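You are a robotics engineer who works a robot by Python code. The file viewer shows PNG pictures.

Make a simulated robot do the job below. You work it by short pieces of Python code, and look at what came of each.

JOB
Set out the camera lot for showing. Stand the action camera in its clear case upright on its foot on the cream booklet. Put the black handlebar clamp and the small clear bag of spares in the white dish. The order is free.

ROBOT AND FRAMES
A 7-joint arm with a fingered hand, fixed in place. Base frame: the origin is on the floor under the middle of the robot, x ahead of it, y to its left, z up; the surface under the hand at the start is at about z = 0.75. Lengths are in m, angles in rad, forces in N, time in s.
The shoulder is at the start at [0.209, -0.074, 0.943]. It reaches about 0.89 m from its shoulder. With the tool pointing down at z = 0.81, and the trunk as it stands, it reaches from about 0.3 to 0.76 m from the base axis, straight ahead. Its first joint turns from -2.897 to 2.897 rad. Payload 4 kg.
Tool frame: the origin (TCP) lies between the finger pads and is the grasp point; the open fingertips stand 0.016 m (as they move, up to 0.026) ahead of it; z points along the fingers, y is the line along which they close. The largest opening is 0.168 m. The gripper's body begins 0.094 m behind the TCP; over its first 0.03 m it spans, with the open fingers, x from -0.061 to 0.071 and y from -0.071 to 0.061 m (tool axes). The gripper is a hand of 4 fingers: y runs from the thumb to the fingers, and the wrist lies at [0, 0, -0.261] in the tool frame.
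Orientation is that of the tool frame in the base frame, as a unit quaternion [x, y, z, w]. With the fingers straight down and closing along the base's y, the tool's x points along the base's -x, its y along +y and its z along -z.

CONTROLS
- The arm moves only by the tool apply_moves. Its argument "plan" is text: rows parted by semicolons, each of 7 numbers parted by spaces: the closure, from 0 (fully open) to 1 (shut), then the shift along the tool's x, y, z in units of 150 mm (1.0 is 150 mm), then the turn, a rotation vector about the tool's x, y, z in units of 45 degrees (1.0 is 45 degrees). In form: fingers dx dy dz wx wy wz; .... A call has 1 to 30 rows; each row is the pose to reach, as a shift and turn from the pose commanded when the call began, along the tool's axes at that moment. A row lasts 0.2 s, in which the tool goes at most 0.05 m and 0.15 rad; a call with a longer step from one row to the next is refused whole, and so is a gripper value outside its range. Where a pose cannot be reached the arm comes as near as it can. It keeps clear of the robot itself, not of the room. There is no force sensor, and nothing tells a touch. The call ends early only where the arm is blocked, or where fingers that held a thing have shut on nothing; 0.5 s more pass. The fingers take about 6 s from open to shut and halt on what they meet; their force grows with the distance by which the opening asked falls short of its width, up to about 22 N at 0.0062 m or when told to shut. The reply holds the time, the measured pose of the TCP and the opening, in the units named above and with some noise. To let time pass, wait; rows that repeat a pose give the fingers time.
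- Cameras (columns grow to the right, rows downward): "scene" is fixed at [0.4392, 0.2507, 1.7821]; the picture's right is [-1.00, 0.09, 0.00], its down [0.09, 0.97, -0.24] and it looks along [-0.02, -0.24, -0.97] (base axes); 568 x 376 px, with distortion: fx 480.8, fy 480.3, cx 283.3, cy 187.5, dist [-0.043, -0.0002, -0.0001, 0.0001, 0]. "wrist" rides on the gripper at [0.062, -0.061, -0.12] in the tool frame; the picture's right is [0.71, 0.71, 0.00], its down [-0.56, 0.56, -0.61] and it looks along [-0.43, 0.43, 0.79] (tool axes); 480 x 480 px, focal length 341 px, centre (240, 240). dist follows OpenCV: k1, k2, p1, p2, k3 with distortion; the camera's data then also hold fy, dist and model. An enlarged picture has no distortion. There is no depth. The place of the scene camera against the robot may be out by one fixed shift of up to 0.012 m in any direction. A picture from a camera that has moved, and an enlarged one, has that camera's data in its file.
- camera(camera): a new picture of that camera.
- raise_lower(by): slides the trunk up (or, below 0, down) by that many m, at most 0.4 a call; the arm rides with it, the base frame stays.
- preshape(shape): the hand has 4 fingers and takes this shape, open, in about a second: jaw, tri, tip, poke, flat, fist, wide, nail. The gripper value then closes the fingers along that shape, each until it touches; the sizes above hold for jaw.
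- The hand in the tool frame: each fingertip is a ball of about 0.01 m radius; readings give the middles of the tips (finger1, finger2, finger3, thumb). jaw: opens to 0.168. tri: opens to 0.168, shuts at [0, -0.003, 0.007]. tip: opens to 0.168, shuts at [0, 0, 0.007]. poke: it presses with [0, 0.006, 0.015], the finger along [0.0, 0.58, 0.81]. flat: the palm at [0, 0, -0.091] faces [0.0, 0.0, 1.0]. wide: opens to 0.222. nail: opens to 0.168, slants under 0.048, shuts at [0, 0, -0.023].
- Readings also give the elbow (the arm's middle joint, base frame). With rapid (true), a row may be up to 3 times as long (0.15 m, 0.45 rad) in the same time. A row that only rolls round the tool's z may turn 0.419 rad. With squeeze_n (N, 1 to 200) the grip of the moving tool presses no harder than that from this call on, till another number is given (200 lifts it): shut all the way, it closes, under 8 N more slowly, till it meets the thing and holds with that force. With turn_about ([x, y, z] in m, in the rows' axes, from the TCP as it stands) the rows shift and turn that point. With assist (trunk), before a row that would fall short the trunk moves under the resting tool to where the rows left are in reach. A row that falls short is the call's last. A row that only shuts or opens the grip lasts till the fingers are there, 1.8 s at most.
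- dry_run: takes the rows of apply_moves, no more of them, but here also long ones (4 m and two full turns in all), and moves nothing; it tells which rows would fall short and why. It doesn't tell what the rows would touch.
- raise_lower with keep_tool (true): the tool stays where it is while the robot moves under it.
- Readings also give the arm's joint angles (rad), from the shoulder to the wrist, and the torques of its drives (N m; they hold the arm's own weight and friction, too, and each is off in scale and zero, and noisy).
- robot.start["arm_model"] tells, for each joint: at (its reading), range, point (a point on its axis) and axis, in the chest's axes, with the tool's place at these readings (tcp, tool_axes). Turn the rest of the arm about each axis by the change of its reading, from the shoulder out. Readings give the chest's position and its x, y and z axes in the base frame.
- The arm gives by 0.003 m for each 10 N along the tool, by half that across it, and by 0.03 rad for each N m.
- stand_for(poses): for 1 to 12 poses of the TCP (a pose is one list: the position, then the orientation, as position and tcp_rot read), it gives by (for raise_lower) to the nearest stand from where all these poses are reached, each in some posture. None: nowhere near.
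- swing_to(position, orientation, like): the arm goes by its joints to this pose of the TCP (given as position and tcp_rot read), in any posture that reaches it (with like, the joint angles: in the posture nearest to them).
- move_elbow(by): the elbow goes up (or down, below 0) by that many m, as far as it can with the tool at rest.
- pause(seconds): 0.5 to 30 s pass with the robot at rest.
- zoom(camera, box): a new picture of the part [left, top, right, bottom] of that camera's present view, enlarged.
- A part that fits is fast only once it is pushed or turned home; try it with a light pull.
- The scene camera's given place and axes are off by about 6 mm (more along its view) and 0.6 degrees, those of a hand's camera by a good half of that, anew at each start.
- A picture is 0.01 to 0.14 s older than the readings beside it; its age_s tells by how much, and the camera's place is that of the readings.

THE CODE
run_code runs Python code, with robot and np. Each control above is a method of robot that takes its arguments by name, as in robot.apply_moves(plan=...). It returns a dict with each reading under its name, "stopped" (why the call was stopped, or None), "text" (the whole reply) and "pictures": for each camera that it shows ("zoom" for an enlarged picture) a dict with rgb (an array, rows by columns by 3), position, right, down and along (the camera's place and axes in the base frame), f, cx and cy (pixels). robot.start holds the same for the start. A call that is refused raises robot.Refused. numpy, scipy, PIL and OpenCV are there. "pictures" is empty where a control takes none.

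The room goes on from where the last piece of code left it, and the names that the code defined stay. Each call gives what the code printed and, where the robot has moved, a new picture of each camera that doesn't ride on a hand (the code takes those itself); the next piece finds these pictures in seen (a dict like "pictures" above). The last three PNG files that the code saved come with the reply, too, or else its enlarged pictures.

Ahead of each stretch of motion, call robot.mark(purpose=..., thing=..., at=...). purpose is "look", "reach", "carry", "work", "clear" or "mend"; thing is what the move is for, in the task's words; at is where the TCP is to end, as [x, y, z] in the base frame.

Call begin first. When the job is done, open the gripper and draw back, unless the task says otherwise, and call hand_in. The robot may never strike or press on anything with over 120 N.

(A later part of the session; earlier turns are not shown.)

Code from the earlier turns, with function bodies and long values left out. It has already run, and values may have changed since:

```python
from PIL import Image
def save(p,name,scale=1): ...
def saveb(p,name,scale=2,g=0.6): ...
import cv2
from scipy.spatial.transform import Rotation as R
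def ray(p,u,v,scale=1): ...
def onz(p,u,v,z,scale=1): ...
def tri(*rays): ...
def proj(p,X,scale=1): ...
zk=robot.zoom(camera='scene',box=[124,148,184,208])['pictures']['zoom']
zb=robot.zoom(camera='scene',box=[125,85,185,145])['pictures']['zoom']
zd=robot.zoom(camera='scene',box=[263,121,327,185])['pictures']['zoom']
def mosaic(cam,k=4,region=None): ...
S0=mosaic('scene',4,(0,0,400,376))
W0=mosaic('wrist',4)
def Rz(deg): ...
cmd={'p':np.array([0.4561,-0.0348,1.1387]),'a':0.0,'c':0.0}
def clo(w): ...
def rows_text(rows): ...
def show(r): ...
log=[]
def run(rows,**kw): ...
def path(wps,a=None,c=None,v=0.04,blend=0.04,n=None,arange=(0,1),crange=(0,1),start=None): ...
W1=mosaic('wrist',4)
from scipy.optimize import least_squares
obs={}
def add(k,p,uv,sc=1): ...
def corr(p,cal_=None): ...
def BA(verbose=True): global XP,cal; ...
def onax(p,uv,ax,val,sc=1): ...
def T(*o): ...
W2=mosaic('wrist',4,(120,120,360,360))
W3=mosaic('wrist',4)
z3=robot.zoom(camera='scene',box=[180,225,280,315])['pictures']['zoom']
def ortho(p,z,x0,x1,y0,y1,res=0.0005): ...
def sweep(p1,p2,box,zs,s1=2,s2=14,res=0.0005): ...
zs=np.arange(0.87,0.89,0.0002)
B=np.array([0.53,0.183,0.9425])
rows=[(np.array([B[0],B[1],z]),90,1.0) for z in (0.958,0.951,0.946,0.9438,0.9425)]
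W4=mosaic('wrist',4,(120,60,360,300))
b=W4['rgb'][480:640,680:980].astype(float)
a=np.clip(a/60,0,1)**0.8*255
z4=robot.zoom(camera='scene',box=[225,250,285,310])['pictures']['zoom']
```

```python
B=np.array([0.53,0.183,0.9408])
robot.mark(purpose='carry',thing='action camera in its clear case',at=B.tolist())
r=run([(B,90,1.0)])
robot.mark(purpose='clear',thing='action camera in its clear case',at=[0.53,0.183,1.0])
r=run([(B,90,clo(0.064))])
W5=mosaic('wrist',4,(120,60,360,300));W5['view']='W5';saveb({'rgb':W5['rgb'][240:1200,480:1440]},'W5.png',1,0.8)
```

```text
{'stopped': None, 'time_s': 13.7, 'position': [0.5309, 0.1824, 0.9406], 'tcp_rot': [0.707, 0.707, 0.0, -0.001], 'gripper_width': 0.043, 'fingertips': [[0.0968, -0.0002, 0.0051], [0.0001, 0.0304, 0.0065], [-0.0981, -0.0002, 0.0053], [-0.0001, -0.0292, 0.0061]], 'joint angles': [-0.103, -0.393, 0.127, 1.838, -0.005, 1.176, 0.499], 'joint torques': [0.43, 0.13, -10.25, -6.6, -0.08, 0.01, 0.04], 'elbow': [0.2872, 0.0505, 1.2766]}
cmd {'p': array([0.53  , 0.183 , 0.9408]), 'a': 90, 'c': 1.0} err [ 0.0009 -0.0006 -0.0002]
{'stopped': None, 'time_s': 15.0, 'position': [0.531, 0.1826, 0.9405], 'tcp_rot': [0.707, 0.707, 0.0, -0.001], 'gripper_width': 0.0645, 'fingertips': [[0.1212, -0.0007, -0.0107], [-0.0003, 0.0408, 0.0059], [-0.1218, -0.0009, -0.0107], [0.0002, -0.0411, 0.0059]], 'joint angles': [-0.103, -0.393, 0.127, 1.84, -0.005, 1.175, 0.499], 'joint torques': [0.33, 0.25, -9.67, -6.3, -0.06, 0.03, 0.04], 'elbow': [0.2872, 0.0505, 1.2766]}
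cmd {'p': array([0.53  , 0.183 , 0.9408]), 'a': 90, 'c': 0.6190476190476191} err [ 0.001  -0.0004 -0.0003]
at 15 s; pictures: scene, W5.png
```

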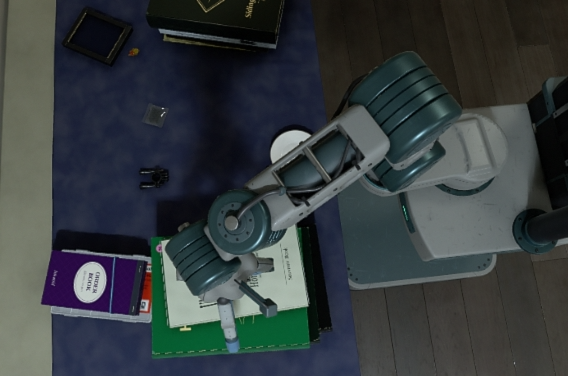

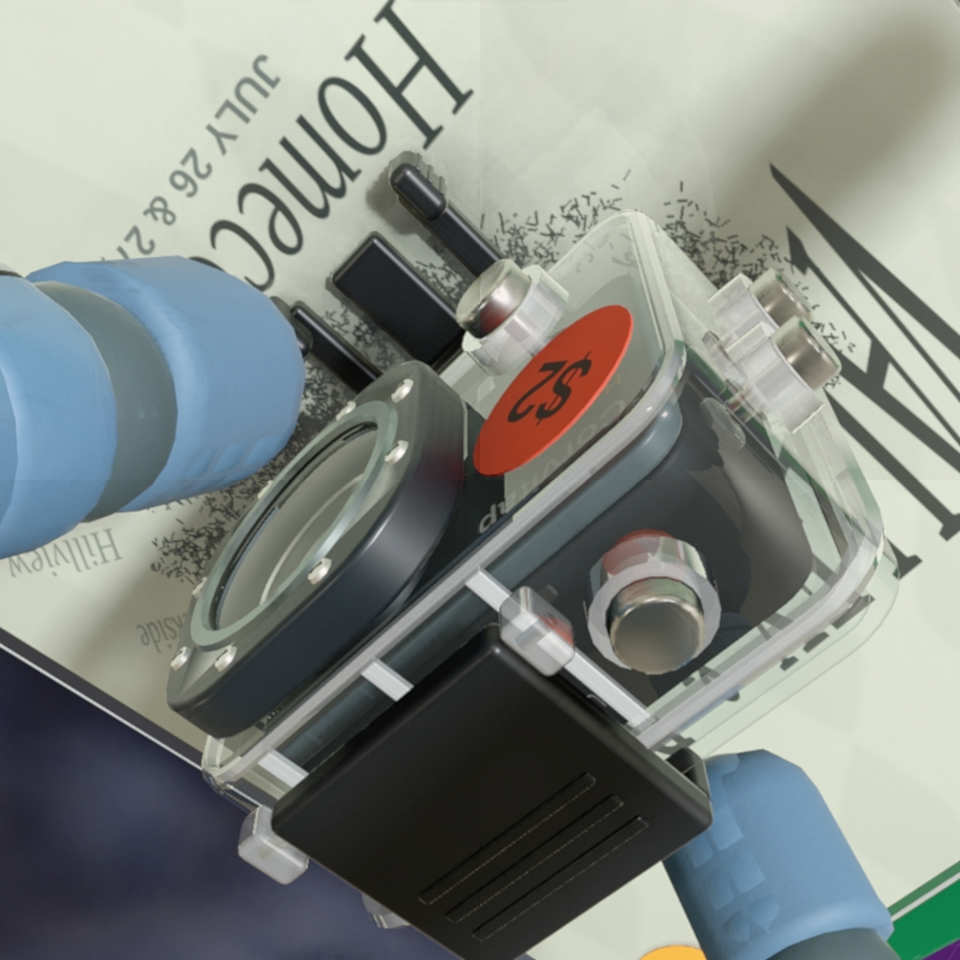

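```python
K=np.array([0.691,-0.050,0.769])
robot.mark(purpose='reach',thing='black handlebar clamp',at=K.tolist())
rows=path([(0.53,0.183,1.02),(0.691,-0.05,0.97),(0.691,-0.05,0.81)],a=180,c=clo(0.06),v=0.04,blend=0.045,arange=(0.22,0.95),crange=(0.4,1))
for x in rows: print(x[0].round(3),round(x[1]),round(x[2],3))
print(len(rows),robot.dry_run(plan=rows_text(rows))['text'])
```

```text
[0.53  0.183 0.944] 90 0.619
[0.53  0.183 0.953] 90 0.619
[0.53  0.183 0.968] 90 0.619
[0.531 0.182 0.988] 90 0.619
[0.539 0.17  1.01 ] 90 0.619
[0.556 0.145 1.012] 92 0.619
[0.574 0.12  1.006] 96 0.619
[0.591 0.094 1.001] 102 0.619
[0.609 0.069 0.996] 109 0.62
[0.626 0.044 0.99 ] 117 0.622
[0.644 0.018 0.985] 125 0.624
[ 0.661 -0.007  0.979] 133 0.626
[ 0.678 -0.031  0.97 ] 141 0.628
[ 0.689 -0.047  0.946] 148 0.63
[ 0.691 -0.05   0.916] 156 0.632
[ 0.691 -0.05   0.884] 164 0.633
[ 0.691 -0.05   0.858] 171 0.635
[ 0.691 -0.05   0.837] 176 0.637
[ 0.691 -0.05   0.822] 179 0.639
[ 0.691 -0.05   0.813] 180 0.641
[ 0.691 -0.05   0.81 ] 180 0.643
21 every row is in reach
fingertips at the last pose, as now bent (base frame): [[0.813, -0.05, 0.821], [0.691, -0.091, 0.804], [0.569, -0.05, 0.821], [0.691, -0.009, 0.804]]
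at 15 s; pictures: scene
```

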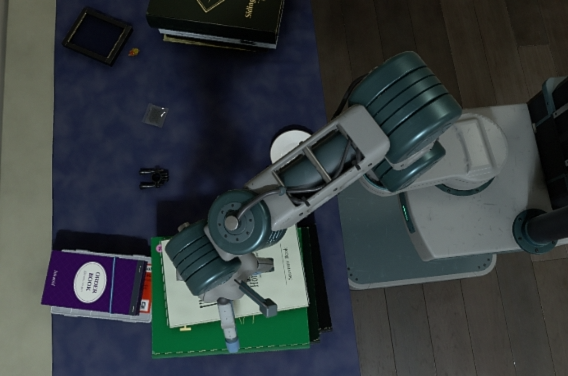

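```python
robot.mark(purpose='reach',thing='black handlebar clamp',at=K.tolist())
r=run(rows)
W6=mosaic('wrist',4);W6['view']='W6';saveb(W6,'W6.png',1,0.7)
saveb(robot.zoom(camera='scene',box=[195,235,275,315])['pictures']['zoom'],'z.png',2,0.8)
```

```text
{'stopped': None, 'time_s': 19.5, 'position': [0.6905, -0.0494, 0.8081], 'tcp_rot': [1.0, -0.002, -0.002, -0.002], 'gripper_width': 0.0597, 'fingertips': [[0.1245, 0.0002, -0.0127], [0.0002, 0.0387, 0.0072], [-0.124, -0.0003, -0.0111], [0.0007, -0.0397, 0.007]], 'joint angles': [-0.002, 0.112, 0.752, 1.37, -0.005, 1.021, 1.468], 'joint torques': [0.01, 0.48, -16.63, -5.84, -0.02, -0.08, 0.0], 'elbow': [0.4311, -0.0215, 1.191]}
cmd {'p': array([ 0.691, -0.05 ,  0.81 ]), 'a': 180.0, 'c': 0.6428571428571429} err [-0.0005  0.0006 -0.0019]
at 20 s; pictures: scene, W6.png, z.png
```

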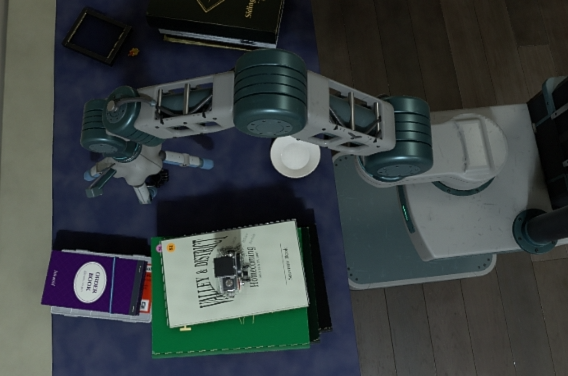

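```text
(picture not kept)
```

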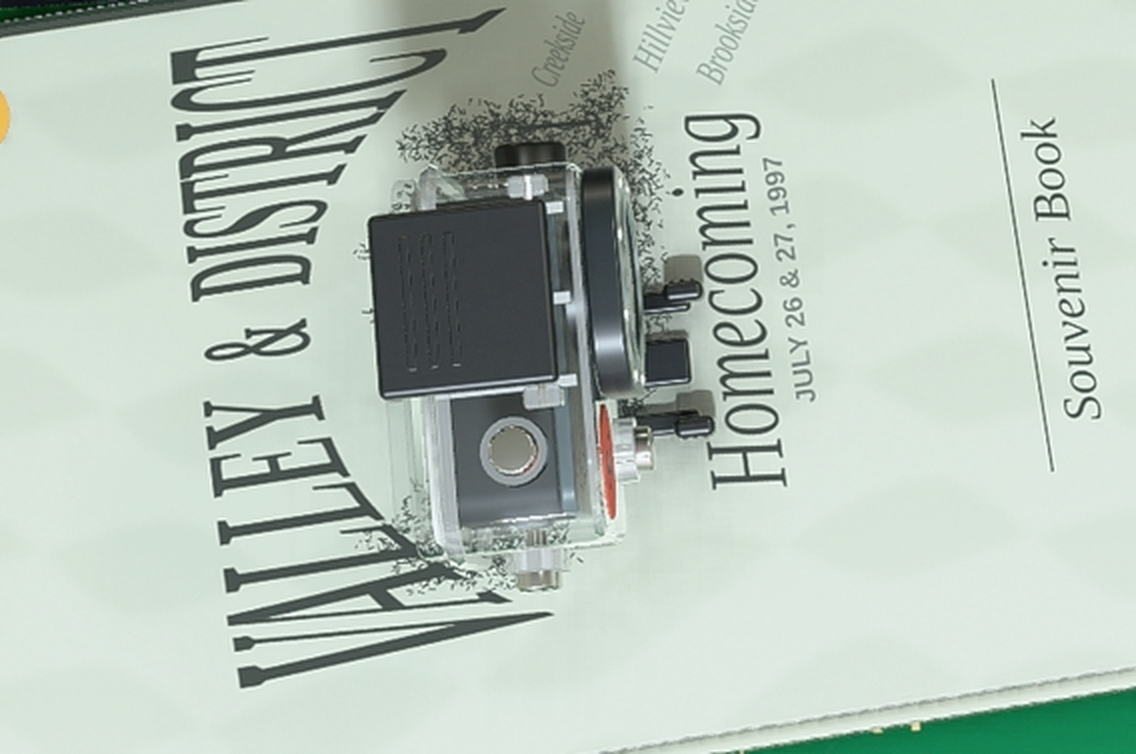

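```python
for k,uv in {'ring c':(975,713),'screw tip -y':(984,827),'screw tip +y':(812,686),'gap -y':(1038,765),'gap +y':(912,659),'bag c':(1386,1165),'bag a':(1690,1247)}.items(): add(k,W6,uv)
add('bag d',zb,(401,460),2);add('bag d',W6,(1668,1082))
BA()
zs=np.arange(0.735,0.765,0.0005)
print('cloth',sweep(S0,W1,(0.67,0.76,-0.15,-0.09),zs),sweep(S0,W3,(0.77,0.88,-0.2,-0.06),zs),sweep(S0,W1,(0.69,0.78,-0.33,-0.26),zs),sweep(S0,W6,(0.745,0.80,-0.11,-0.04),zs),sweep(W3,W6,(0.755,0.81,-0.11,-0.05),zs))
print(W6['position'])
ims=[]
for p in (zk,W1,W6):
    o=np.ascontiguousarray((((ortho(p,XP['ring c'][2]-0.002,0.655,0.74,-0.09,-0.01,0.0002))/255.)**0.55*255).astype(np.uint8))
    for x in np.arange(0.66,0.74,0.01): cv2.line(o,(int(round((x-0.655)/0.0002)),0),(int(round((x-0.655)/0.0002)),400),(255,255,0) if abs(x-0.69)<1e-4 else (90,140,90),1)
    for y in np.arange(-0.08,-0.01,0.01): cv2.line(o,(0,int(round((y+0.09)/0.0002))),(425,int(round((y+0.09)/0.0002))),(255,255,0) if abs(y+0.05)<1e-4 else (90,140,90),1)
    ims.append(o)
Image.fromarray(np.hstack(ims)).save('o.png')
```

```text
cost 26.542537426762202 {'S': array([-0.001 , -0.0002,  0.0066,  0.0026,  0.0005,  0.0073]), 'HE': array([-0.0028,  0.0014,  0.0012, -0.0019,  0.0021,  0.0027]), 'W0': array([ 0.0003,  0.    , -0.    ,  0.0002, -0.0001, -0.0021]), 'W1': array([-0.0003, -0.0011,  0.0001, -0.0003,  0.0001, -0.0002]), 'W2': array([ 0.0004,  0.0004, -0.    ,  0.0003, -0.0001,  0.0004]), 'W3': array([-0.0003,  0.0003, -0.0001,  0.0002,  0.0004,  0.0007]), 'W6': array([-0.    , -0.0002,  0.0001, -0.0003,  0.    ,  0.    ])}
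latch front -y [ 0.5598 -0.1561  0.8304] [0.0006 0.0007 0.0032] [0.3, 0.6, 0.3]
latch front +y [ 0.5601 -0.1244  0.8301] [0.0006 0.0006 0.0032] [0.2, 1.3, 0.6]
latch back +y [ 0.5912 -0.1245  0.83  ] [0.0007 0.0006 0.0032] [0.2, 0.5, 0.1]
latch back -y [ 0.5913 -0.1565  0.8301] [0.0007 0.0006 0.0032] [0.1, 0.1, 0.0]
shutter [ 0.5685 -0.1128  0.8322] [0.0007 0.0006 0.0035] [0.2, 0.3, 0.2]
prong -y [ 0.5397 -0.1434  0.7595] [0.0006 0.0007 0.0037] [0.6, 0.1, 0.4]
prong +y [ 0.54   -0.1174  0.7584] [0.0006 0.0006 0.0038] [0.2, 0.4, 0.3]
mid tip -y [ 0.5409 -0.1346  0.7554] [0.0006 0.0007 0.0038] [0.2, 0.5, 0.4]
mid tip +y [ 0.5411 -0.1268  0.7545] [0.0006 0.0007 0.0038] [0.4, 0.2, 0.4]
screw [ 0.547  -0.1606  0.8099] [0.0006 0.0008 0.0034] [0.3, 0.2]
screw2 [ 0.547  -0.1252  0.8093] [0.0006 0.0007 0.0036] [0.3, 0.4, 0.4]
ring c [ 0.6899 -0.0501  0.7671] [0.0006 0.0005 0.0031] [0.3, 0.8, 0.5, 0.1, 0.1]
screw tip -y [ 0.6755 -0.0665  0.7605] [0.0006 0.0005 0.0031] [0.4, 0.3, 0.2, 0.3]
screw tip +y [ 0.675  -0.0341  0.7607] [0.0006 0.0005 0.0031] [0.3, 0.8, 0.2, 1.8, 0.2]
gap -y [ 0.6902 -0.0616  0.7667] [0.0006 0.0006 0.0031] [0.2, 0.9, 1.4, 1.0]
gap +y [ 0.69   -0.0391  0.7675] [0.0006 0.0006 0.0031] [0.4, 1.3, 1.7, 1.6]
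bag a [ 0.7027 -0.2308  0.7571] [0.0008 0.0008 0.0031] [0.4, 0.4, 0.6, 1.0]
bag b [ 0.6583 -0.2134  0.7562] [0.0012 0.0012 0.0035] [0.3, 1.1, 0.5]
bag c [ 0.6754 -0.1685  0.7589] [0.0007 0.0007 0.0031] [0.4, 1.0, 1.2]
orange [0.6396 0.1223 0.8807] [0.0009 0.0008 0.0032] [0.3, 0.6]
line a [0.4355 0.1353 0.8805] [0.0008 0.0008 0.0031] [0.2, 0.7, 0.3]
V top [0.5916 0.2362 0.8813] [0.001  0.001  0.0032] [1.3, 1.3, 1.1]
roof [0.5471 0.1824 0.8811] [0.001  0.0011 0.0032] [0.6, 2.5]
T foot [0.5318 0.1113 0.8803] [0.0007 0.0008 0.0032] [0.3, 0.8]
purple a [0.9142 0.2005 0.8184] [0.0017 0.0013 0.0036] [0.1, 0.4]
green c [0.6834 0.31   0.8763] [0.0014 0.0014 0.0035] [0.4, 1.4]
bk2 [0.4021 0.0913 0.8773] [0.0008 0.0008 0.0034] [0.0, 0.0]
leaf [ 0.736  -0.3688  0.754 ] [0.0014 0.0019 0.0035] [0.4, 0.5]
V foot [0.5308 0.2303 0.8804] [0.0009 0.001  0.0032] [0.2, 0.4, 0.2]
H foot [0.4838 0.2099 0.8806] [0.0008 0.0009 0.0032] [0.5, 1.0, 0.3]
H top [0.4977 0.209  0.8807] [0.0008 0.0009 0.0032] [0.2, 0.2]
purple b [0.8943 0.0959 0.8164] [0.0015 0.0011 0.0034] [0.2, 0.7, 2.3]
bag d [ 0.7205 -0.1873  0.7573] [0.0008 0.0012 0.0033] [0.3, 0.2]
cloth (np.float64(0.7515), 0.86) (np.float64(0.752), 0.85) (np.float64(0.751), 0.88) (np.float64(0.7485), 0.13) (np.float64(0.742), 0.16)
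[0.7522 0.0104 0.9276]
at 20 s; pictures: o.png
```

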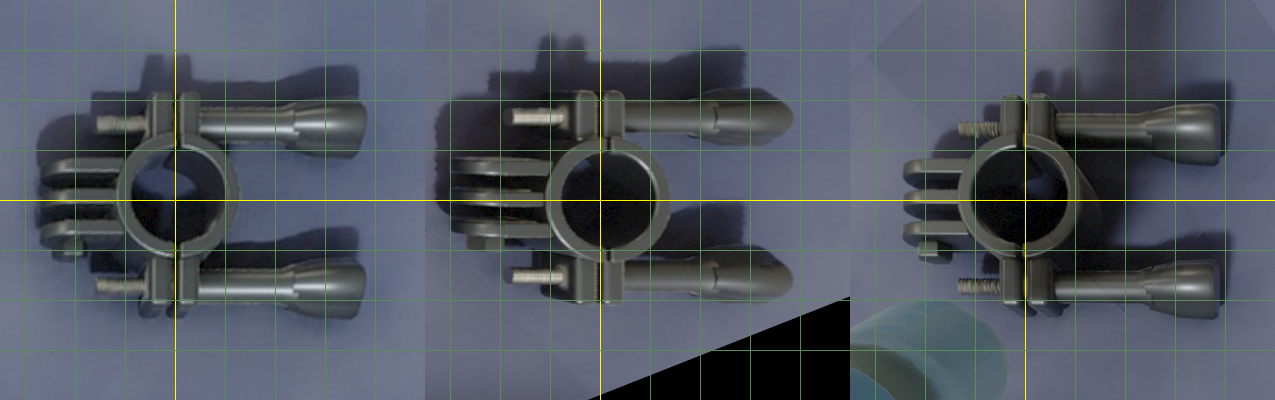

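```python
K=np.array([0.6907,-0.0503,0.7705])
robot.mark(purpose='reach',thing='black handlebar clamp',at=K.tolist())
rows=path([K],c=clo(0.055),v=0.015)
rows+=[(K,180,clo(0.052)),(K,180,1.0)]
r=run(rows,squeeze_n=10)
W7=mosaic('wrist',4,(120,120,360,360));W7['view']='W7';saveb({'rgb':W7['rgb'][480:1440,480:1440]},'W7.png',1,0.6)
print(W7['position'])
```

```text
{'stopped': None, 'time_s': 22.2, 'position': [0.691, -0.0492, 0.7703], 'tcp_rot': [1.0, -0.002, -0.001, -0.002], 'gripper_width': 0.0419, 'fingertips': [[0.116, 0.0, -0.0067], [0.0004, 0.0291, 0.0067], [-0.1163, 0.0004, -0.0065], [-0.0003, -0.0272, 0.0062]], 'joint angles': [-0.003, 0.115, 0.826, 1.389, -0.003, 0.929, 1.466], 'joint torques': [0.38, 0.25, -16.65, -5.73, -0.06, 0.03, 0.03], 'elbow': [0.4406, -0.0235, 1.1728]}
cmd {'p': array([ 0.6907, -0.0503,  0.7705]), 'a': 180, 'c': 1.0} err [ 0.0003  0.0011 -0.0002]
[0.7521 0.0104 0.8901]
at 22 s; pictures: scene, W7.png
```

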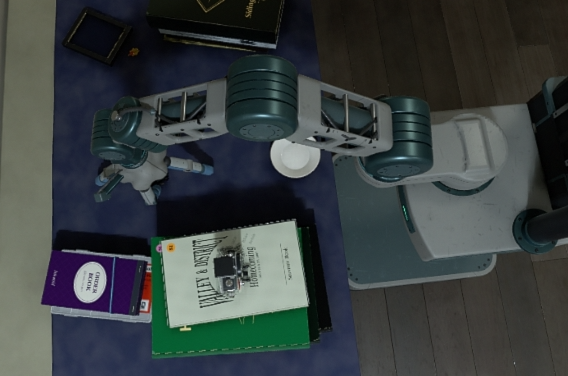

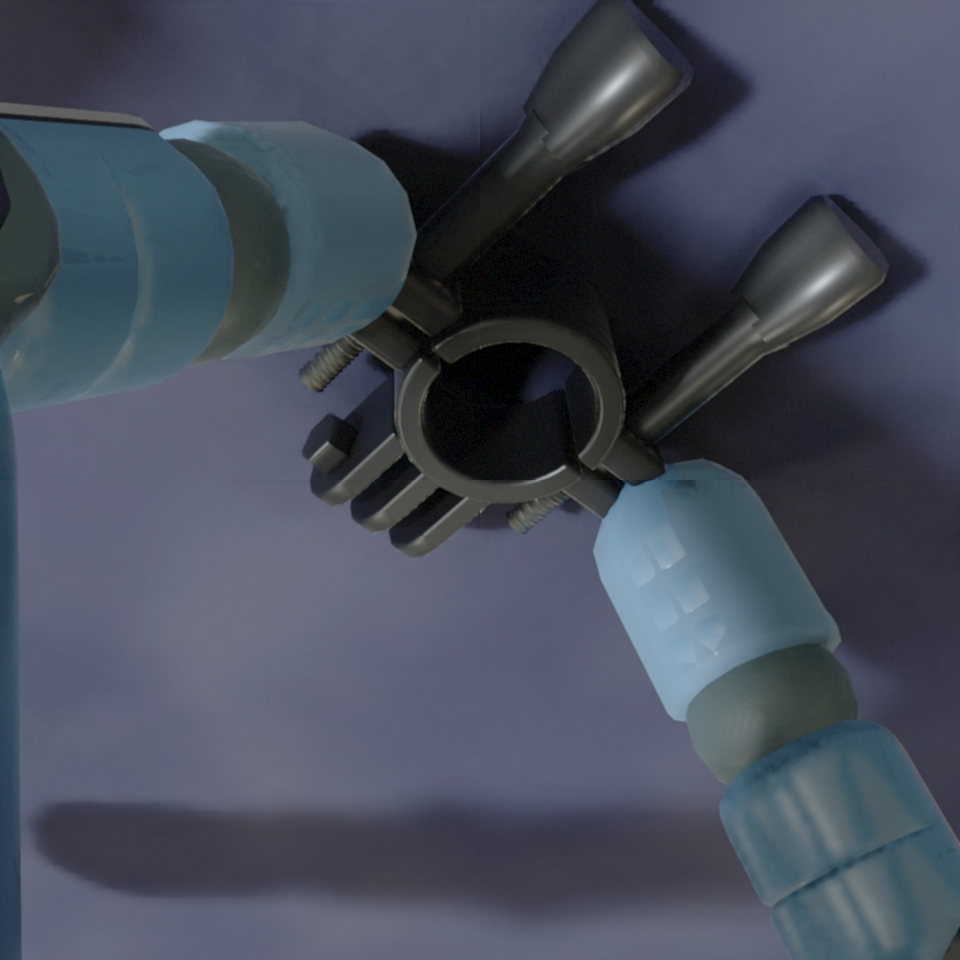

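```python
def edge(p,box,thr):
    g=p['rgb'].mean(-1);m=np.zeros(g.shape,np.uint8);l,t,r_,b=box;m[t:b,l:r_]=g[t:b,l:r_]>thr
    c=max(cv2.findContours(m,cv2.RETR_EXTERNAL,cv2.CHAIN_APPROX_NONE)[0],key=cv2.contourArea)[:,0,:].astype(float)
    return c[c[:,1]>3][::6]+0.5
e1=edge(zd,(130,40,450,345),110);e2=edge(W0,(860,0,1260,170),100)
def fitc(sets,z0):
    def f(x): return np.concatenate([[np.linalg.norm(onz(q,u,v,x[2])[:2]-x[:2])-x[3] for u,v in e] for q,e in sets])
    so=least_squares(f,[0.38,-0.07,z0,0.05]);return so.x.round(4),so.fun.std()
rim=fitc([(corr(zd),e1),(corr(W0),e2)],0.77);print('rim',rim)
print('floor',fitc([(corr(zd),np.array([(405,410),(738,410),(572,250),(572,570),(455,525),(690,525)])/2),(corr(W0),[(985,12),(1010,44),(1065,61),(1115,44),(1142,10)])],0.755))
for z in (0.753,0.755,0.757,0.759): print(onz(corr(zd),572,410,z,2).round(4))
print('books corner',T((S0,(1263,895),1),(W0,(1472,326),1)),T((S0,(1235,908),1),(W0,(1484,444),1)))
print('ring in hand',onax(W7,(511+480,410+480),2,0.7671))
```

```text
rim (array([ 0.3828, -0.0696,  0.7777,  0.0541]), np.float64(0.00019685176014116348))
floor (array([ 0.3819, -0.0686,  0.765 ,  0.031 ]), np.float64(0.0008879918507272657))
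[ 0.382  -0.0725  0.753 ]
[ 0.3821 -0.0719  0.755 ]
[ 0.3823 -0.0713  0.757 ]
[ 0.3824 -0.0706  0.759 ]
books corner (array([0.3589, 0.0921, 0.8027]), array([0.0001, 0.0001])) (array([0.3774, 0.1043, 0.8476]), array([0.0006, 0.0006]))
ring in hand [ 0.6901 -0.052   0.7671]
at 22 s; pictures: none, as the robot has not moved
```

```python
cmd['t']=np.zeros(3)   # extra lean, a rotation vector in the base frame
def RR(a,t): return R.from_rotvec(t)*Rz(a)
def rows_text(rows):
    R0=RR(cmd['a'],cmd['t']);out=[]
    for row in rows:
        p,a,c=row[:3];t=row[3] if len(row)>3 else cmd['t']
        d=R0.inv().apply(np.array(p)-cmd['p'])/0.15;w=(R0.inv()*RR(a,t)).as_rotvec()/(np.pi/4)
        out.append('%.4f %.5f %.5f %.5f %.5f %.5f %.5f'%(c,*d,*w))
    return '; '.join(out)
def run(rows,**kw):
    r=robot.apply_moves(plan=rows_text(rows),**kw)
    cmd['p']=np.array(rows[-1][0],float);cmd['a']=rows[-1][1];cmd['c']=rows[-1][2]
    if len(rows[-1])>3: cmd['t']=np.array(rows[-1][3])
    show(r);print('cmd',cmd,'err',(np.array(r['position'])-cmd['p']).round(4))
    if r['stopped']: print(r['text'])
    log.append((dict(cmd),{k:v for k,v in r.items() if k!='pictures'}))
    return r
def lean(rows,t1,rng=(0,1),t0=None):
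    t0=cmd['t'] if t0 is None else t0;n=len(rows);out=[]
    for i,row in enumerate(rows):
        u=np.clip(((i+1)/n-rng[0])/(rng[1]-rng[0]),0,1);u=u*u*(3-2*u)
        out.append((*row[:3],t0+(np.array(t1)-t0)*u))
    return out
D=np.array([0.3828,-0.0696,0.763])
ex=Rz(135).apply([1,0,0]);ey=Rz(135).apply([0,1,0]);out_dir=-ey
tilt=np.cross(out_dir,[0,0,1])*np.radians(13)
print(ex,ey,RR(135,tilt).apply([0,-0.03,0]),RR(135,tilt).apply([0,0,-0.26]))
mid=D+out_dir*0.018-ex*0.007+[0,0,0.019]      # midpoint of the two tips when set down
KP=mid-RR(135,tilt).apply([0,0,0.0065]);print(KP)
rows=lean(path([(K[0],K[1],0.86),(KP[0],KP[1],0.86),KP+[0,0,0.022]],a=135,v=0.035,blend=0.06,arange=(0.15,0.9)),tilt,(0.4,0.95))
dr=robot.dry_run(plan=rows_text(rows+[(KP,135,1.0,tilt)]))['text'];print(len(rows),dr)
if dr.startswith('every'):
    robot.mark(purpose='carry',thing='black handlebar clamp',at=KP.round(4).tolist())
    r=run(rows)
    W8=mosaic('wrist',4);W8['view']='W8';saveb(W8,'W8.png',1,0.9)
    z8=robot.zoom(camera='scene',box=[255,105,335,185])['pictures']['zoom'];z8['view']='S';saveb(z8,'z.png',2,0.8)
```

```text
[0.70710678 0.70710678 0.        ] [ 0.70710678 -0.70710678  0.        ] [-0.02066951  0.02066951  0.00674853] [ 0.04135675 -0.04135675  0.25333622]
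[ 0.36615625 -0.06285574  0.78833341]
17 every row is in reach
fingertips at the last pose, as now bent (base frame): [[0.449, 0.018, 0.794], [0.385, -0.083, 0.776], [0.285, -0.146, 0.794], [0.346, -0.043, 0.788]]
{'stopped': None, 'time_s': 26.7, 'position': [0.3661, -0.0621, 0.8095], 'tcp_rot': [0.918, 0.38, -0.043, -0.104], 'gripper_width': 0.0414, 'fingertips': [[0.0982, 0.0002, 0.0049], [0.0001, 0.0285, 0.0057], [-0.0976, 0.0002, 0.0048], [-0.0003, -0.0271, 0.0055]], 'joint angles': [0.763, -0.744, 0.028, 2.546, -0.206, 0.721, 0.892], 'joint torques': [0.53, 0.67, -5.74, -4.01, -0.55, 0.16, -0.01], 'elbow': [0.2224, -0.1139, 1.2855]}
cmd {'p': array([ 0.36615625, -0.06285574,  0.81033341]), 'a': 135.0, 'c': 1.0, 't': array([0.16043744, 0.16043744, 0.        ])} err [-0.0001  0.0008 -0.0008]
at 27 s; pictures: scene, W8.png, z.png
```

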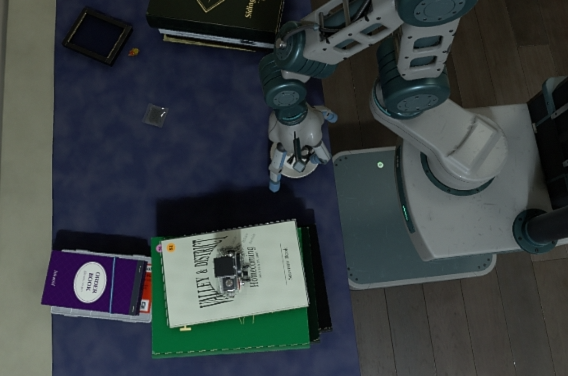

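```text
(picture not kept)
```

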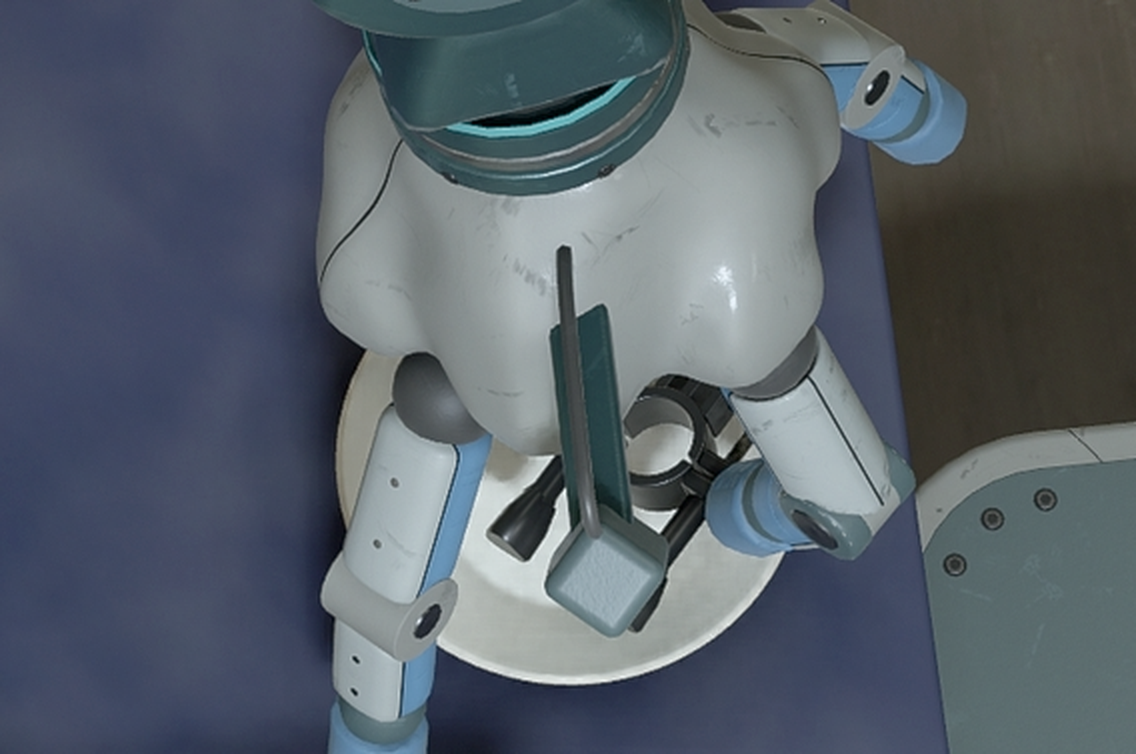

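```python
e3=[(1170,385),(1000,415),(900,472),(815,563),(1300,401),(1440,467),(1540,570),(1602,770),(1570,935),(1500,1034),(1400,1112),(1100,1173),(960,1122),(850,1040),(760,900)]
print('rim',fitc([(corr(zd),e1[::8]),(corr(W8),e3)],0.77))
fl=[(1170,564),(1250,583),(1320,630),(1370,700),(1390,790),(1365,875)]
print('floor',fitc([(corr(zd),np.array([(408,410),(736,410),(572,252),(572,570),(455,522),(690,522)])/2),(corr(W8),fl)],0.755))
def dish_h(p,c,zf,zr,r0=0.031,r1=0.052):
    rr=np.linalg.norm(np.atleast_2d(p)[:,:2]-c,axis=1);return np.where(rr>0.0545,0.7515,zf+(zr-zf)*np.clip((rr-r0)/(r1-r0),0,1))
sph=np.random.default_rng(0).normal(size=(3000,3));sph/=np.linalg.norm(sph,axis=1)[:,None]
def clear(P,Rm,c,zf,zr,half):
    o={}
    for n,y in (('thumb',-1),('finger',1)):
        X=P+Rm.apply([0,y*(half+0.01),0.0065])+sph*0.01;o[n]=round(float((X[:,2]-dish_h(X,c,zf,zr)).min()),4)
    return o
cl={'knob out':(0.036,-0.016,0.0165),'knob in':(0.036,0.016,0.0165),'fl out':(0,-0.021,0.016),'fl in':(0,0.021,0.016),'ring in':(0,0.012,0.0188),'ring out':(0,-0.012,0.0188),'prong':(-0.023,-0.008,0.0175)}
Rm=RR(135,tilt)
print({k:round(float((KP+Rm.apply(v))[2]-dish_h(KP+Rm.apply(v),D[:2],0.763,0.778)[0]),4) for k,v in cl.items()})
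print(clear(KP,Rm,D[:2],0.763,0.778,0.021),clear(KP,Rm,D[:2],0.763,0.778,0.026))
```

```text
rim (array([ 0.3823, -0.0698,  0.7759,  0.0544]), np.float64(0.0006322489669814051))
floor (array([ 0.3822, -0.0703,  0.7592,  0.0312]), np.float64(0.00038992317077381336))
{'knob out': 0.0021, 'knob in': 0.0057, 'fl out': 0.0072, 'fl in': 0.005, 'ring in': 0.0043, 'ring out': 0.0081, 'prong': 0.0028}
{'thumb': 0.0016, 'finger': 0.002} {'thumb': 0.0021, 'finger': 0.0009}
at 27 s; pictures: none, as the robot has not moved
```

```python
D=np.array([0.3823,-0.070,0.7592]);ZR=0.7768
KP2=KP+[-0.0005,-0.0004,-0.003]
print({k:round(float((KP2+Rm.apply(v))[2]-dish_h(KP2+Rm.apply(v),D[:2],D[2],ZR)[0]),4) for k,v in cl.items()})
print(clear(KP2,Rm,D[:2],D[2],ZR,0.021),clear(KP2,Rm,D[:2],D[2],ZR,0.026))
robot.mark(purpose='carry',thing='black handlebar clamp',at=KP2.round(4).tolist())
rows=[(KP2+[0,0,dz],135,1.0,tilt) for dz in (0.02,0.012,0.005,0.0015,0)]
r=run(rows)
saveb(robot.zoom(camera='wrist',box=[160,80,410,330])['pictures']['zoom'],'a.png',2,0.9)
robot.mark(purpose='clear',thing='black handlebar clamp',at=KP2.round(4).tolist())
r=run([(KP2,135,clo(0.052),tilt)])
W9=robot.zoom(camera='wrist',box=[160,80,440,360])['pictures']['zoom'];W9['view']='W9';saveb(W9,'b.png',2,0.9)
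```

```text
{'knob out': 0.001, 'knob in': 0.0065, 'fl out': 0.0067, 'fl in': 0.0058, 'ring in': 0.0051, 'ring out': 0.0087, 'prong': 0.0023}
{'thumb': -0.0002, 'finger': 0.0028} {'thumb': 0.0003, 'finger': 0.0017}
{'stopped': None, 'time_s': 28.2, 'position': [0.3661, -0.0628, 0.7855], 'tcp_rot': [0.918, 0.38, -0.043, -0.104], 'gripper_width': 0.0414, 'fingertips': [[0.0982, 0.0002, 0.0049], [0.0001, 0.0285, 0.0057], [-0.0976, 0.0002, 0.0048], [0.0001, -0.0267, 0.0056]], 'joint angles': [0.874, -0.908, 0.166, 2.499, -0.201, 0.623, 0.927], 'joint torques': [0.65, 0.29, -7.45, -3.08, -0.65, 0.24, 0.0], 'elbow': [0.2457, -0.13, 1.2769]}
cmd {'p': array([ 0.36565625, -0.06325574,  0.78533341]), 'a': 135, 'c': 1.0, 't': array([ 0.16043744,  0.16043744, -0.        ])} err [0.0004 0.0005 0.0002]
{'stopped': None, 'time_s': 29.6, 'position': [0.3658, -0.0628, 0.7854], 'tcp_rot': [0.918, 0.38, -0.043, -0.104], 'gripper_width': 0.0525, 'fingertips': [[0.1213, 0.0002, -0.0105], [0.001, 0.0345, 0.006], [-0.1166, -0.0002, -0.0075], [-0.0005, -0.0349, 0.006]], 'joint angles': [0.873, -0.908, 0.166, 2.499, -0.201, 0.623, 0.927], 'joint torques': [0.37, 0.29, -7.34, -3.48, -0.52, 0.21, 0.03], 'elbow': [0.2457, -0.13, 1.2769]}
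cmd {'p': array([ 0.36565625, -0.06325574,  0.78533341]), 'a': 135, 'c': 0.6904761904761905, 't': array([ 0.16043744,  0.16043744, -0.        ])} err [0.0001 0.0005 0.0001]
at 30 s; pictures: scene, a.png, b.png
```

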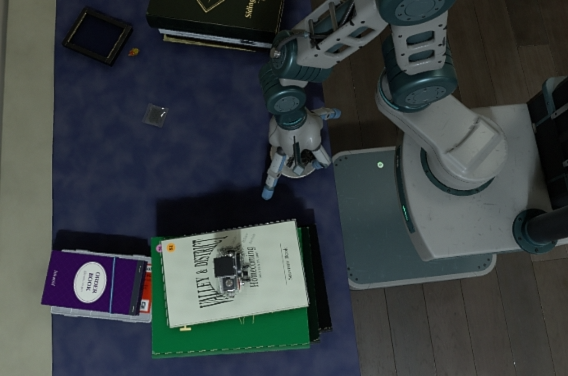

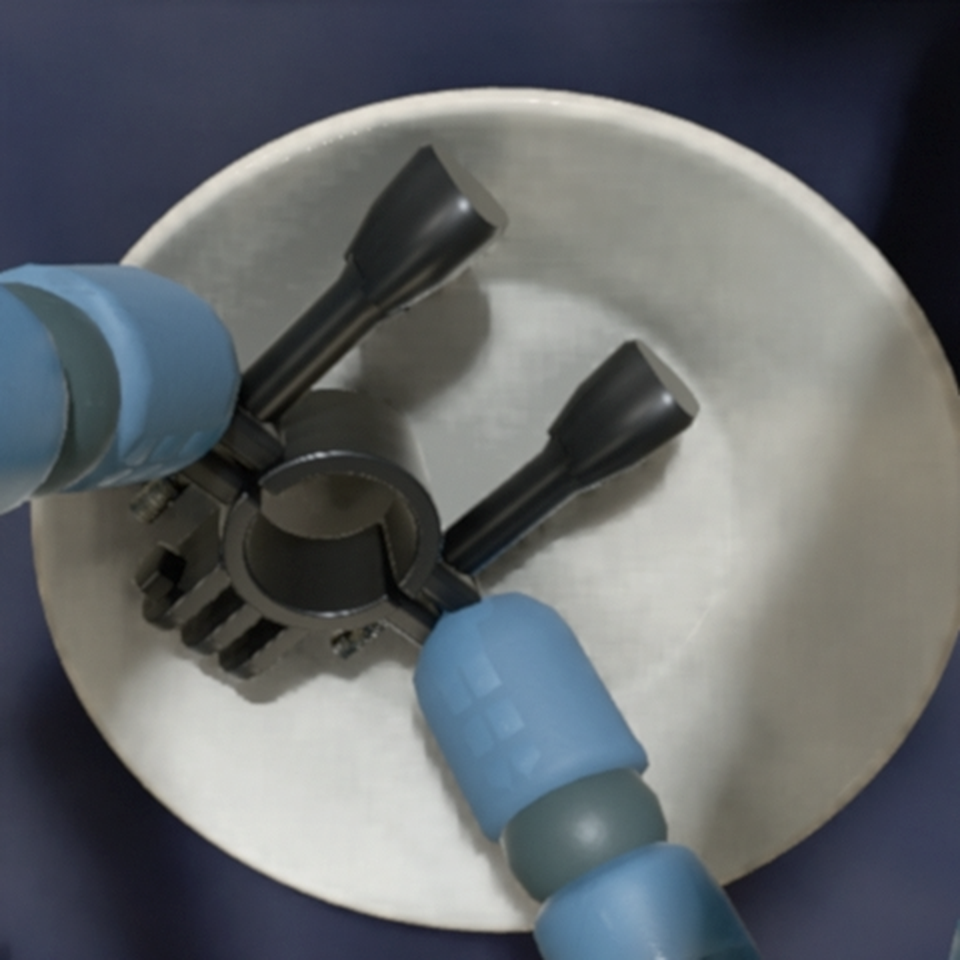

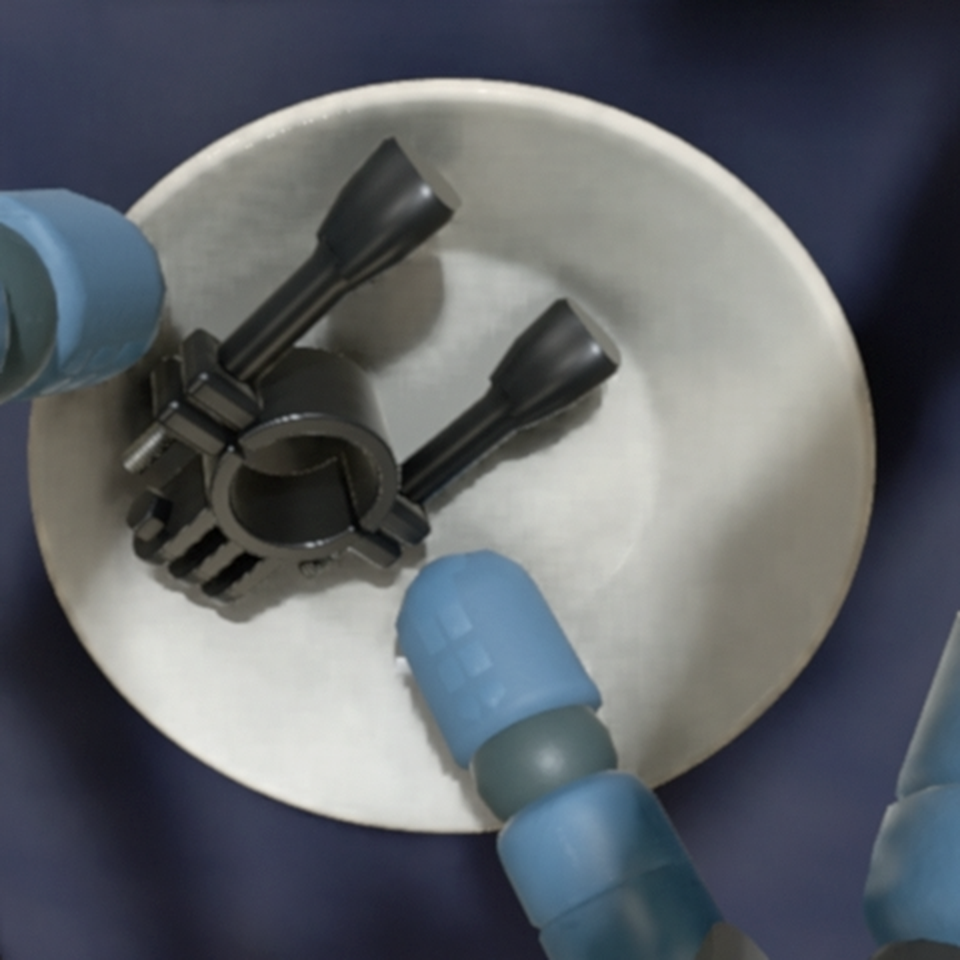

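```python
C4=np.array([XP['bag '+k] for k in 'abcd']);bc=C4.mean(0)
dv=(C4[2]-C4[1])+(C4[3]-C4[0]);du=(C4[0]-C4[1])+(C4[3]-C4[2])
print(bc,np.degrees(np.arctan2(dv[0],dv[1])),np.degrees(np.arctan2(-du[1],du[0])))
ims=[]
for p in (zb,W1,W6):
    o=np.ascontiguousarray((((ortho(p,0.7573,bc[0]-0.04,bc[0]+0.04,bc[1]-0.04,bc[1]+0.04,0.00016))/255.)**0.55*255).astype(np.uint8))[:500,:500]
    o=cv2.warpAffine(o,cv2.getRotationMatrix2D((250,250),-21.7,1),(500,500))
    for k in range(-3,4):
        c=int(250+k*62.5);col=(255,255,0) if k==0 else (90,140,90)
        cv2.line(o,(c,0),(c,500),col,1);cv2.line(o,(0,c),(500,c),col,1)
    ims.append(o)
Image.fromarray(np.hstack(ims)).save('o.png')
```

```text
[ 0.68921635 -0.19997655  0.75736397] 21.518456164364082 22.05071239742126
at 30 s; pictures: o.png
```

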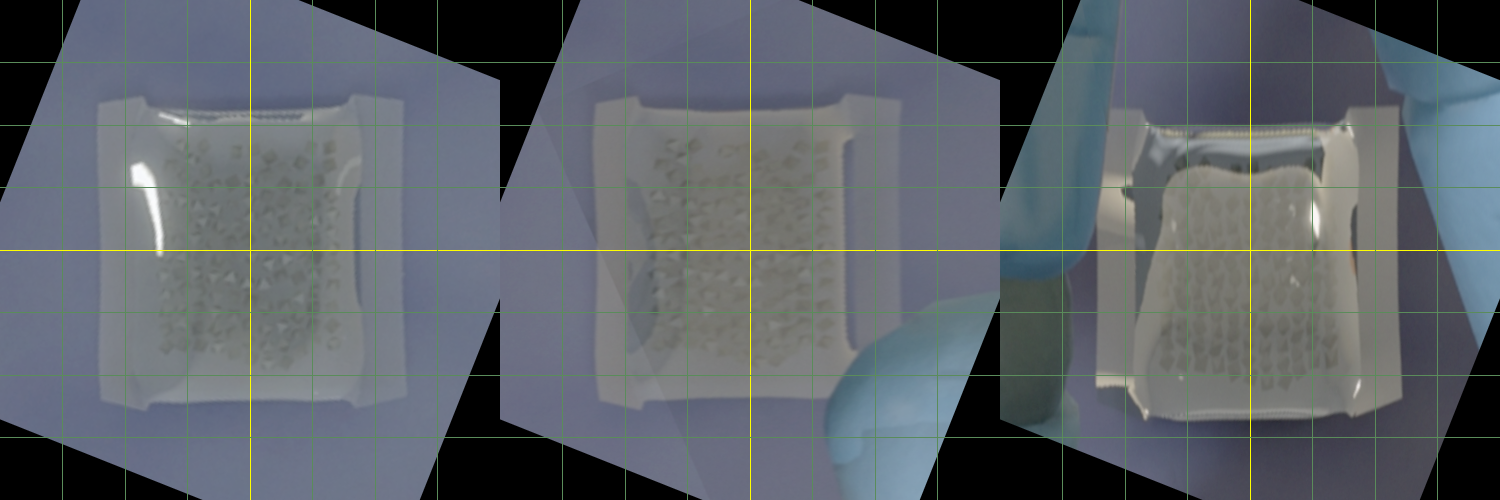

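```python
Gb=np.array([0.6893,-0.1997,0.7675])
rows=lean(path([(KP2[0]+0.004,KP2[1]-0.004,0.86),(Gb[0],Gb[1],0.85),Gb+[0,0,0.004]],a=201.7,c=clo(0.062),v=0.04,blend=0.055,arange=(0.2,0.85),crange=(0.25,0.7)),np.zeros(3),(0.2,0.75))
rows+=[(Gb+[0,0,0.0015],201.7,clo(0.062),np.zeros(3)),(Gb,201.7,clo(0.062),np.zeros(3))]
dr=robot.dry_run(plan=rows_text(rows))['text'];print(len(rows),dr)
if dr.startswith('every'):
    robot.mark(purpose='reach',thing='small clear bag of spares',at=Gb.tolist())
    r=run(rows)
    W10=mosaic('wrist',4,(120,120,360,360));W10['view']='W10';saveb({'rgb':W10['rgb'][480:1440,480:1440]},'W10.png',1,0.6)
    print(W10['position'])
    zd2=robot.zoom(camera='scene',box=[263,121,327,185])['pictures']['zoom'];zd2['view']='S';saveb(zd2,'zd.png',2,1)
    zb2=robot.zoom(camera='scene',box=[125,85,185,145])['pictures']['zoom'];zb2['view']='S';saveb(zb2,'zb.png',2)
```

```text
20 every row is in reach
fingertips at the last pose, as now bent (base frame): [[0.801, -0.245, 0.777], [0.676, -0.232, 0.761], [0.579, -0.156, 0.774], [0.702, -0.167, 0.761]]
{'stopped': None, 'time_s': 33.9, 'position': [0.6873, -0.1996, 0.7663], 'tcp_rot': [0.982, -0.189, -0.001, -0.002], 'gripper_width': 0.0623, 'fingertips': [[0.1239, 0.0006, -0.0115], [-0.0002, 0.0394, 0.0059], [-0.1239, -0.0001, -0.0128], [0.0, -0.0407, 0.0061]], 'joint angles': [0.572, -0.349, 0.965, 1.134, -0.007, 1.044, 1.731], 'joint torques': [0.42, 0.05, -18.01, -5.69, 0.01, -0.08, 0.0], 'elbow': [0.4308, -0.1416, 1.1401]}
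cmd {'p': array([ 0.6893, -0.1997,  0.7675]), 'a': 201.7, 'c': 0.6309523809523809, 't': array([0., 0., 0.])} err [-0.002   0.0001 -0.0012]
[ 0.7671 -0.1658  0.8865]
at 34 s; pictures: scene, W10.png, zd.png, zb.png
```

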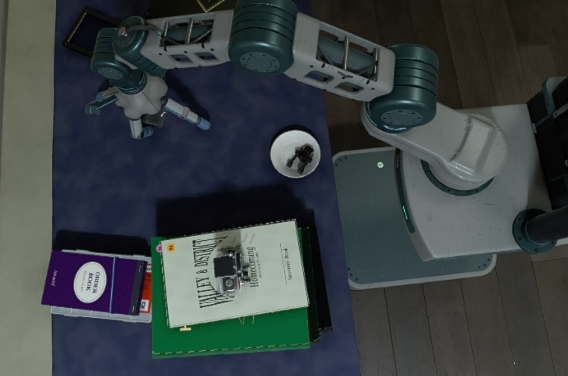

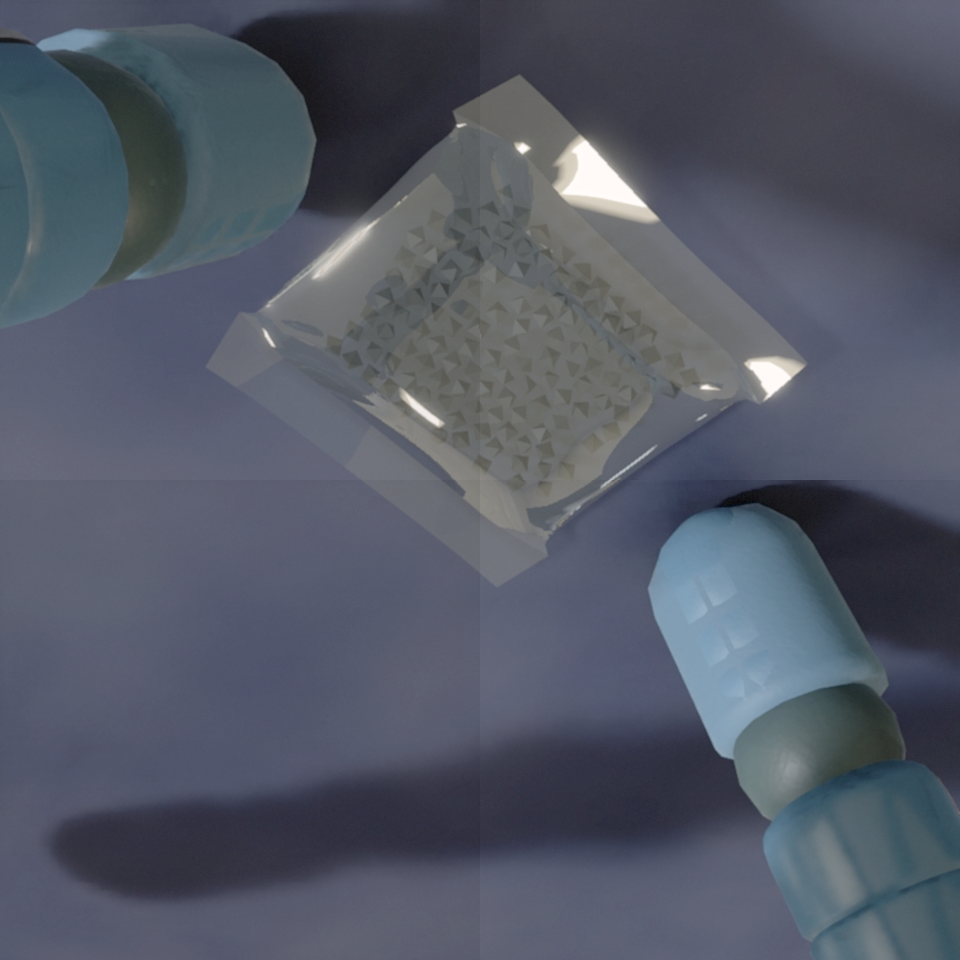

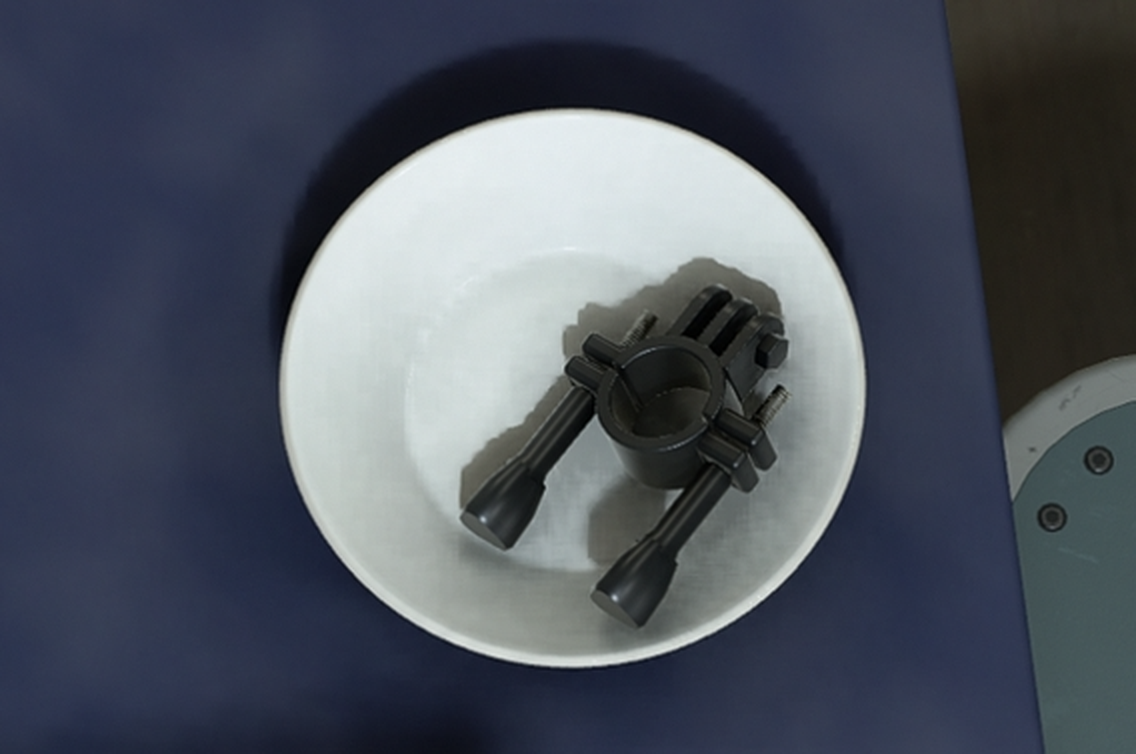

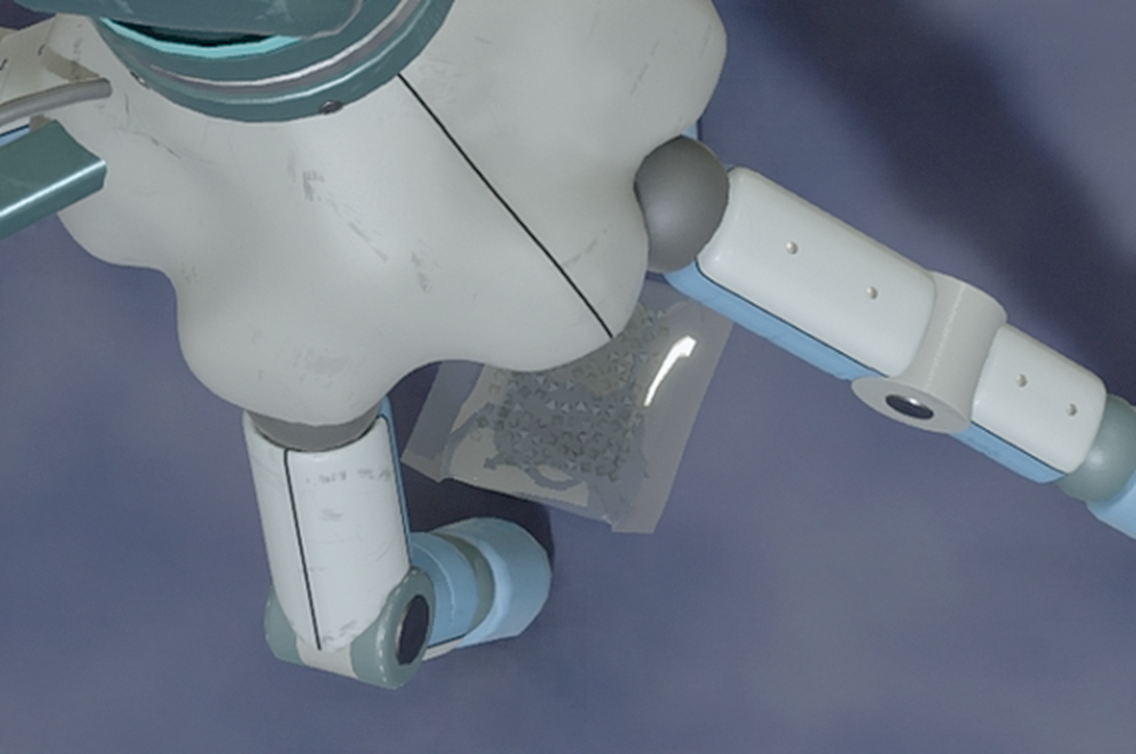

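```python
robot.mark(purpose='reach',thing='small clear bag of spares',at=Gb.tolist())
r=run([(Gb,201.7,1.0)],squeeze_n=5)
W11=mosaic('wrist',4,(120,120,360,360));W11['view']='W11';saveb({'rgb':W11['rgb'][480:1440,480:1440]},'W11.png',1,0.6)
zb2=robot.zoom(camera='scene',box=[125,85,185,145])['pictures']['zoom'];zb2['view']='S';saveb(zb2,'zb.png',2)
```

```text
{'stopped': None, 'time_s': 37.4, 'position': [0.6884, -0.1984, 0.7686], 'tcp_rot': [0.982, -0.189, -0.001, -0.001], 'gripper_width': 0.009, 'fingertips': [[0.1163, -0.0003, -0.006], [-0.0002, 0.0205, 0.0062], [-0.1157, -0.0003, -0.0068], [-0.0002, -0.0023, 0.0049]], 'joint angles': [0.572, -0.349, 0.963, 1.136, -0.005, 1.045, 1.731], 'joint torques': [0.1, 0.18, -16.97, -5.73, -0.09, -0.05, 0.03], 'elbow': [0.4308, -0.1416, 1.1401]}
cmd {'p': array([ 0.6893, -0.1997,  0.7675]), 'a': 201.7, 'c': 1.0, 't': array([0., 0., 0.])} err [-0.0009  0.0013  0.0011]
at 41 s; pictures: scene, W11.png, zb.png
```

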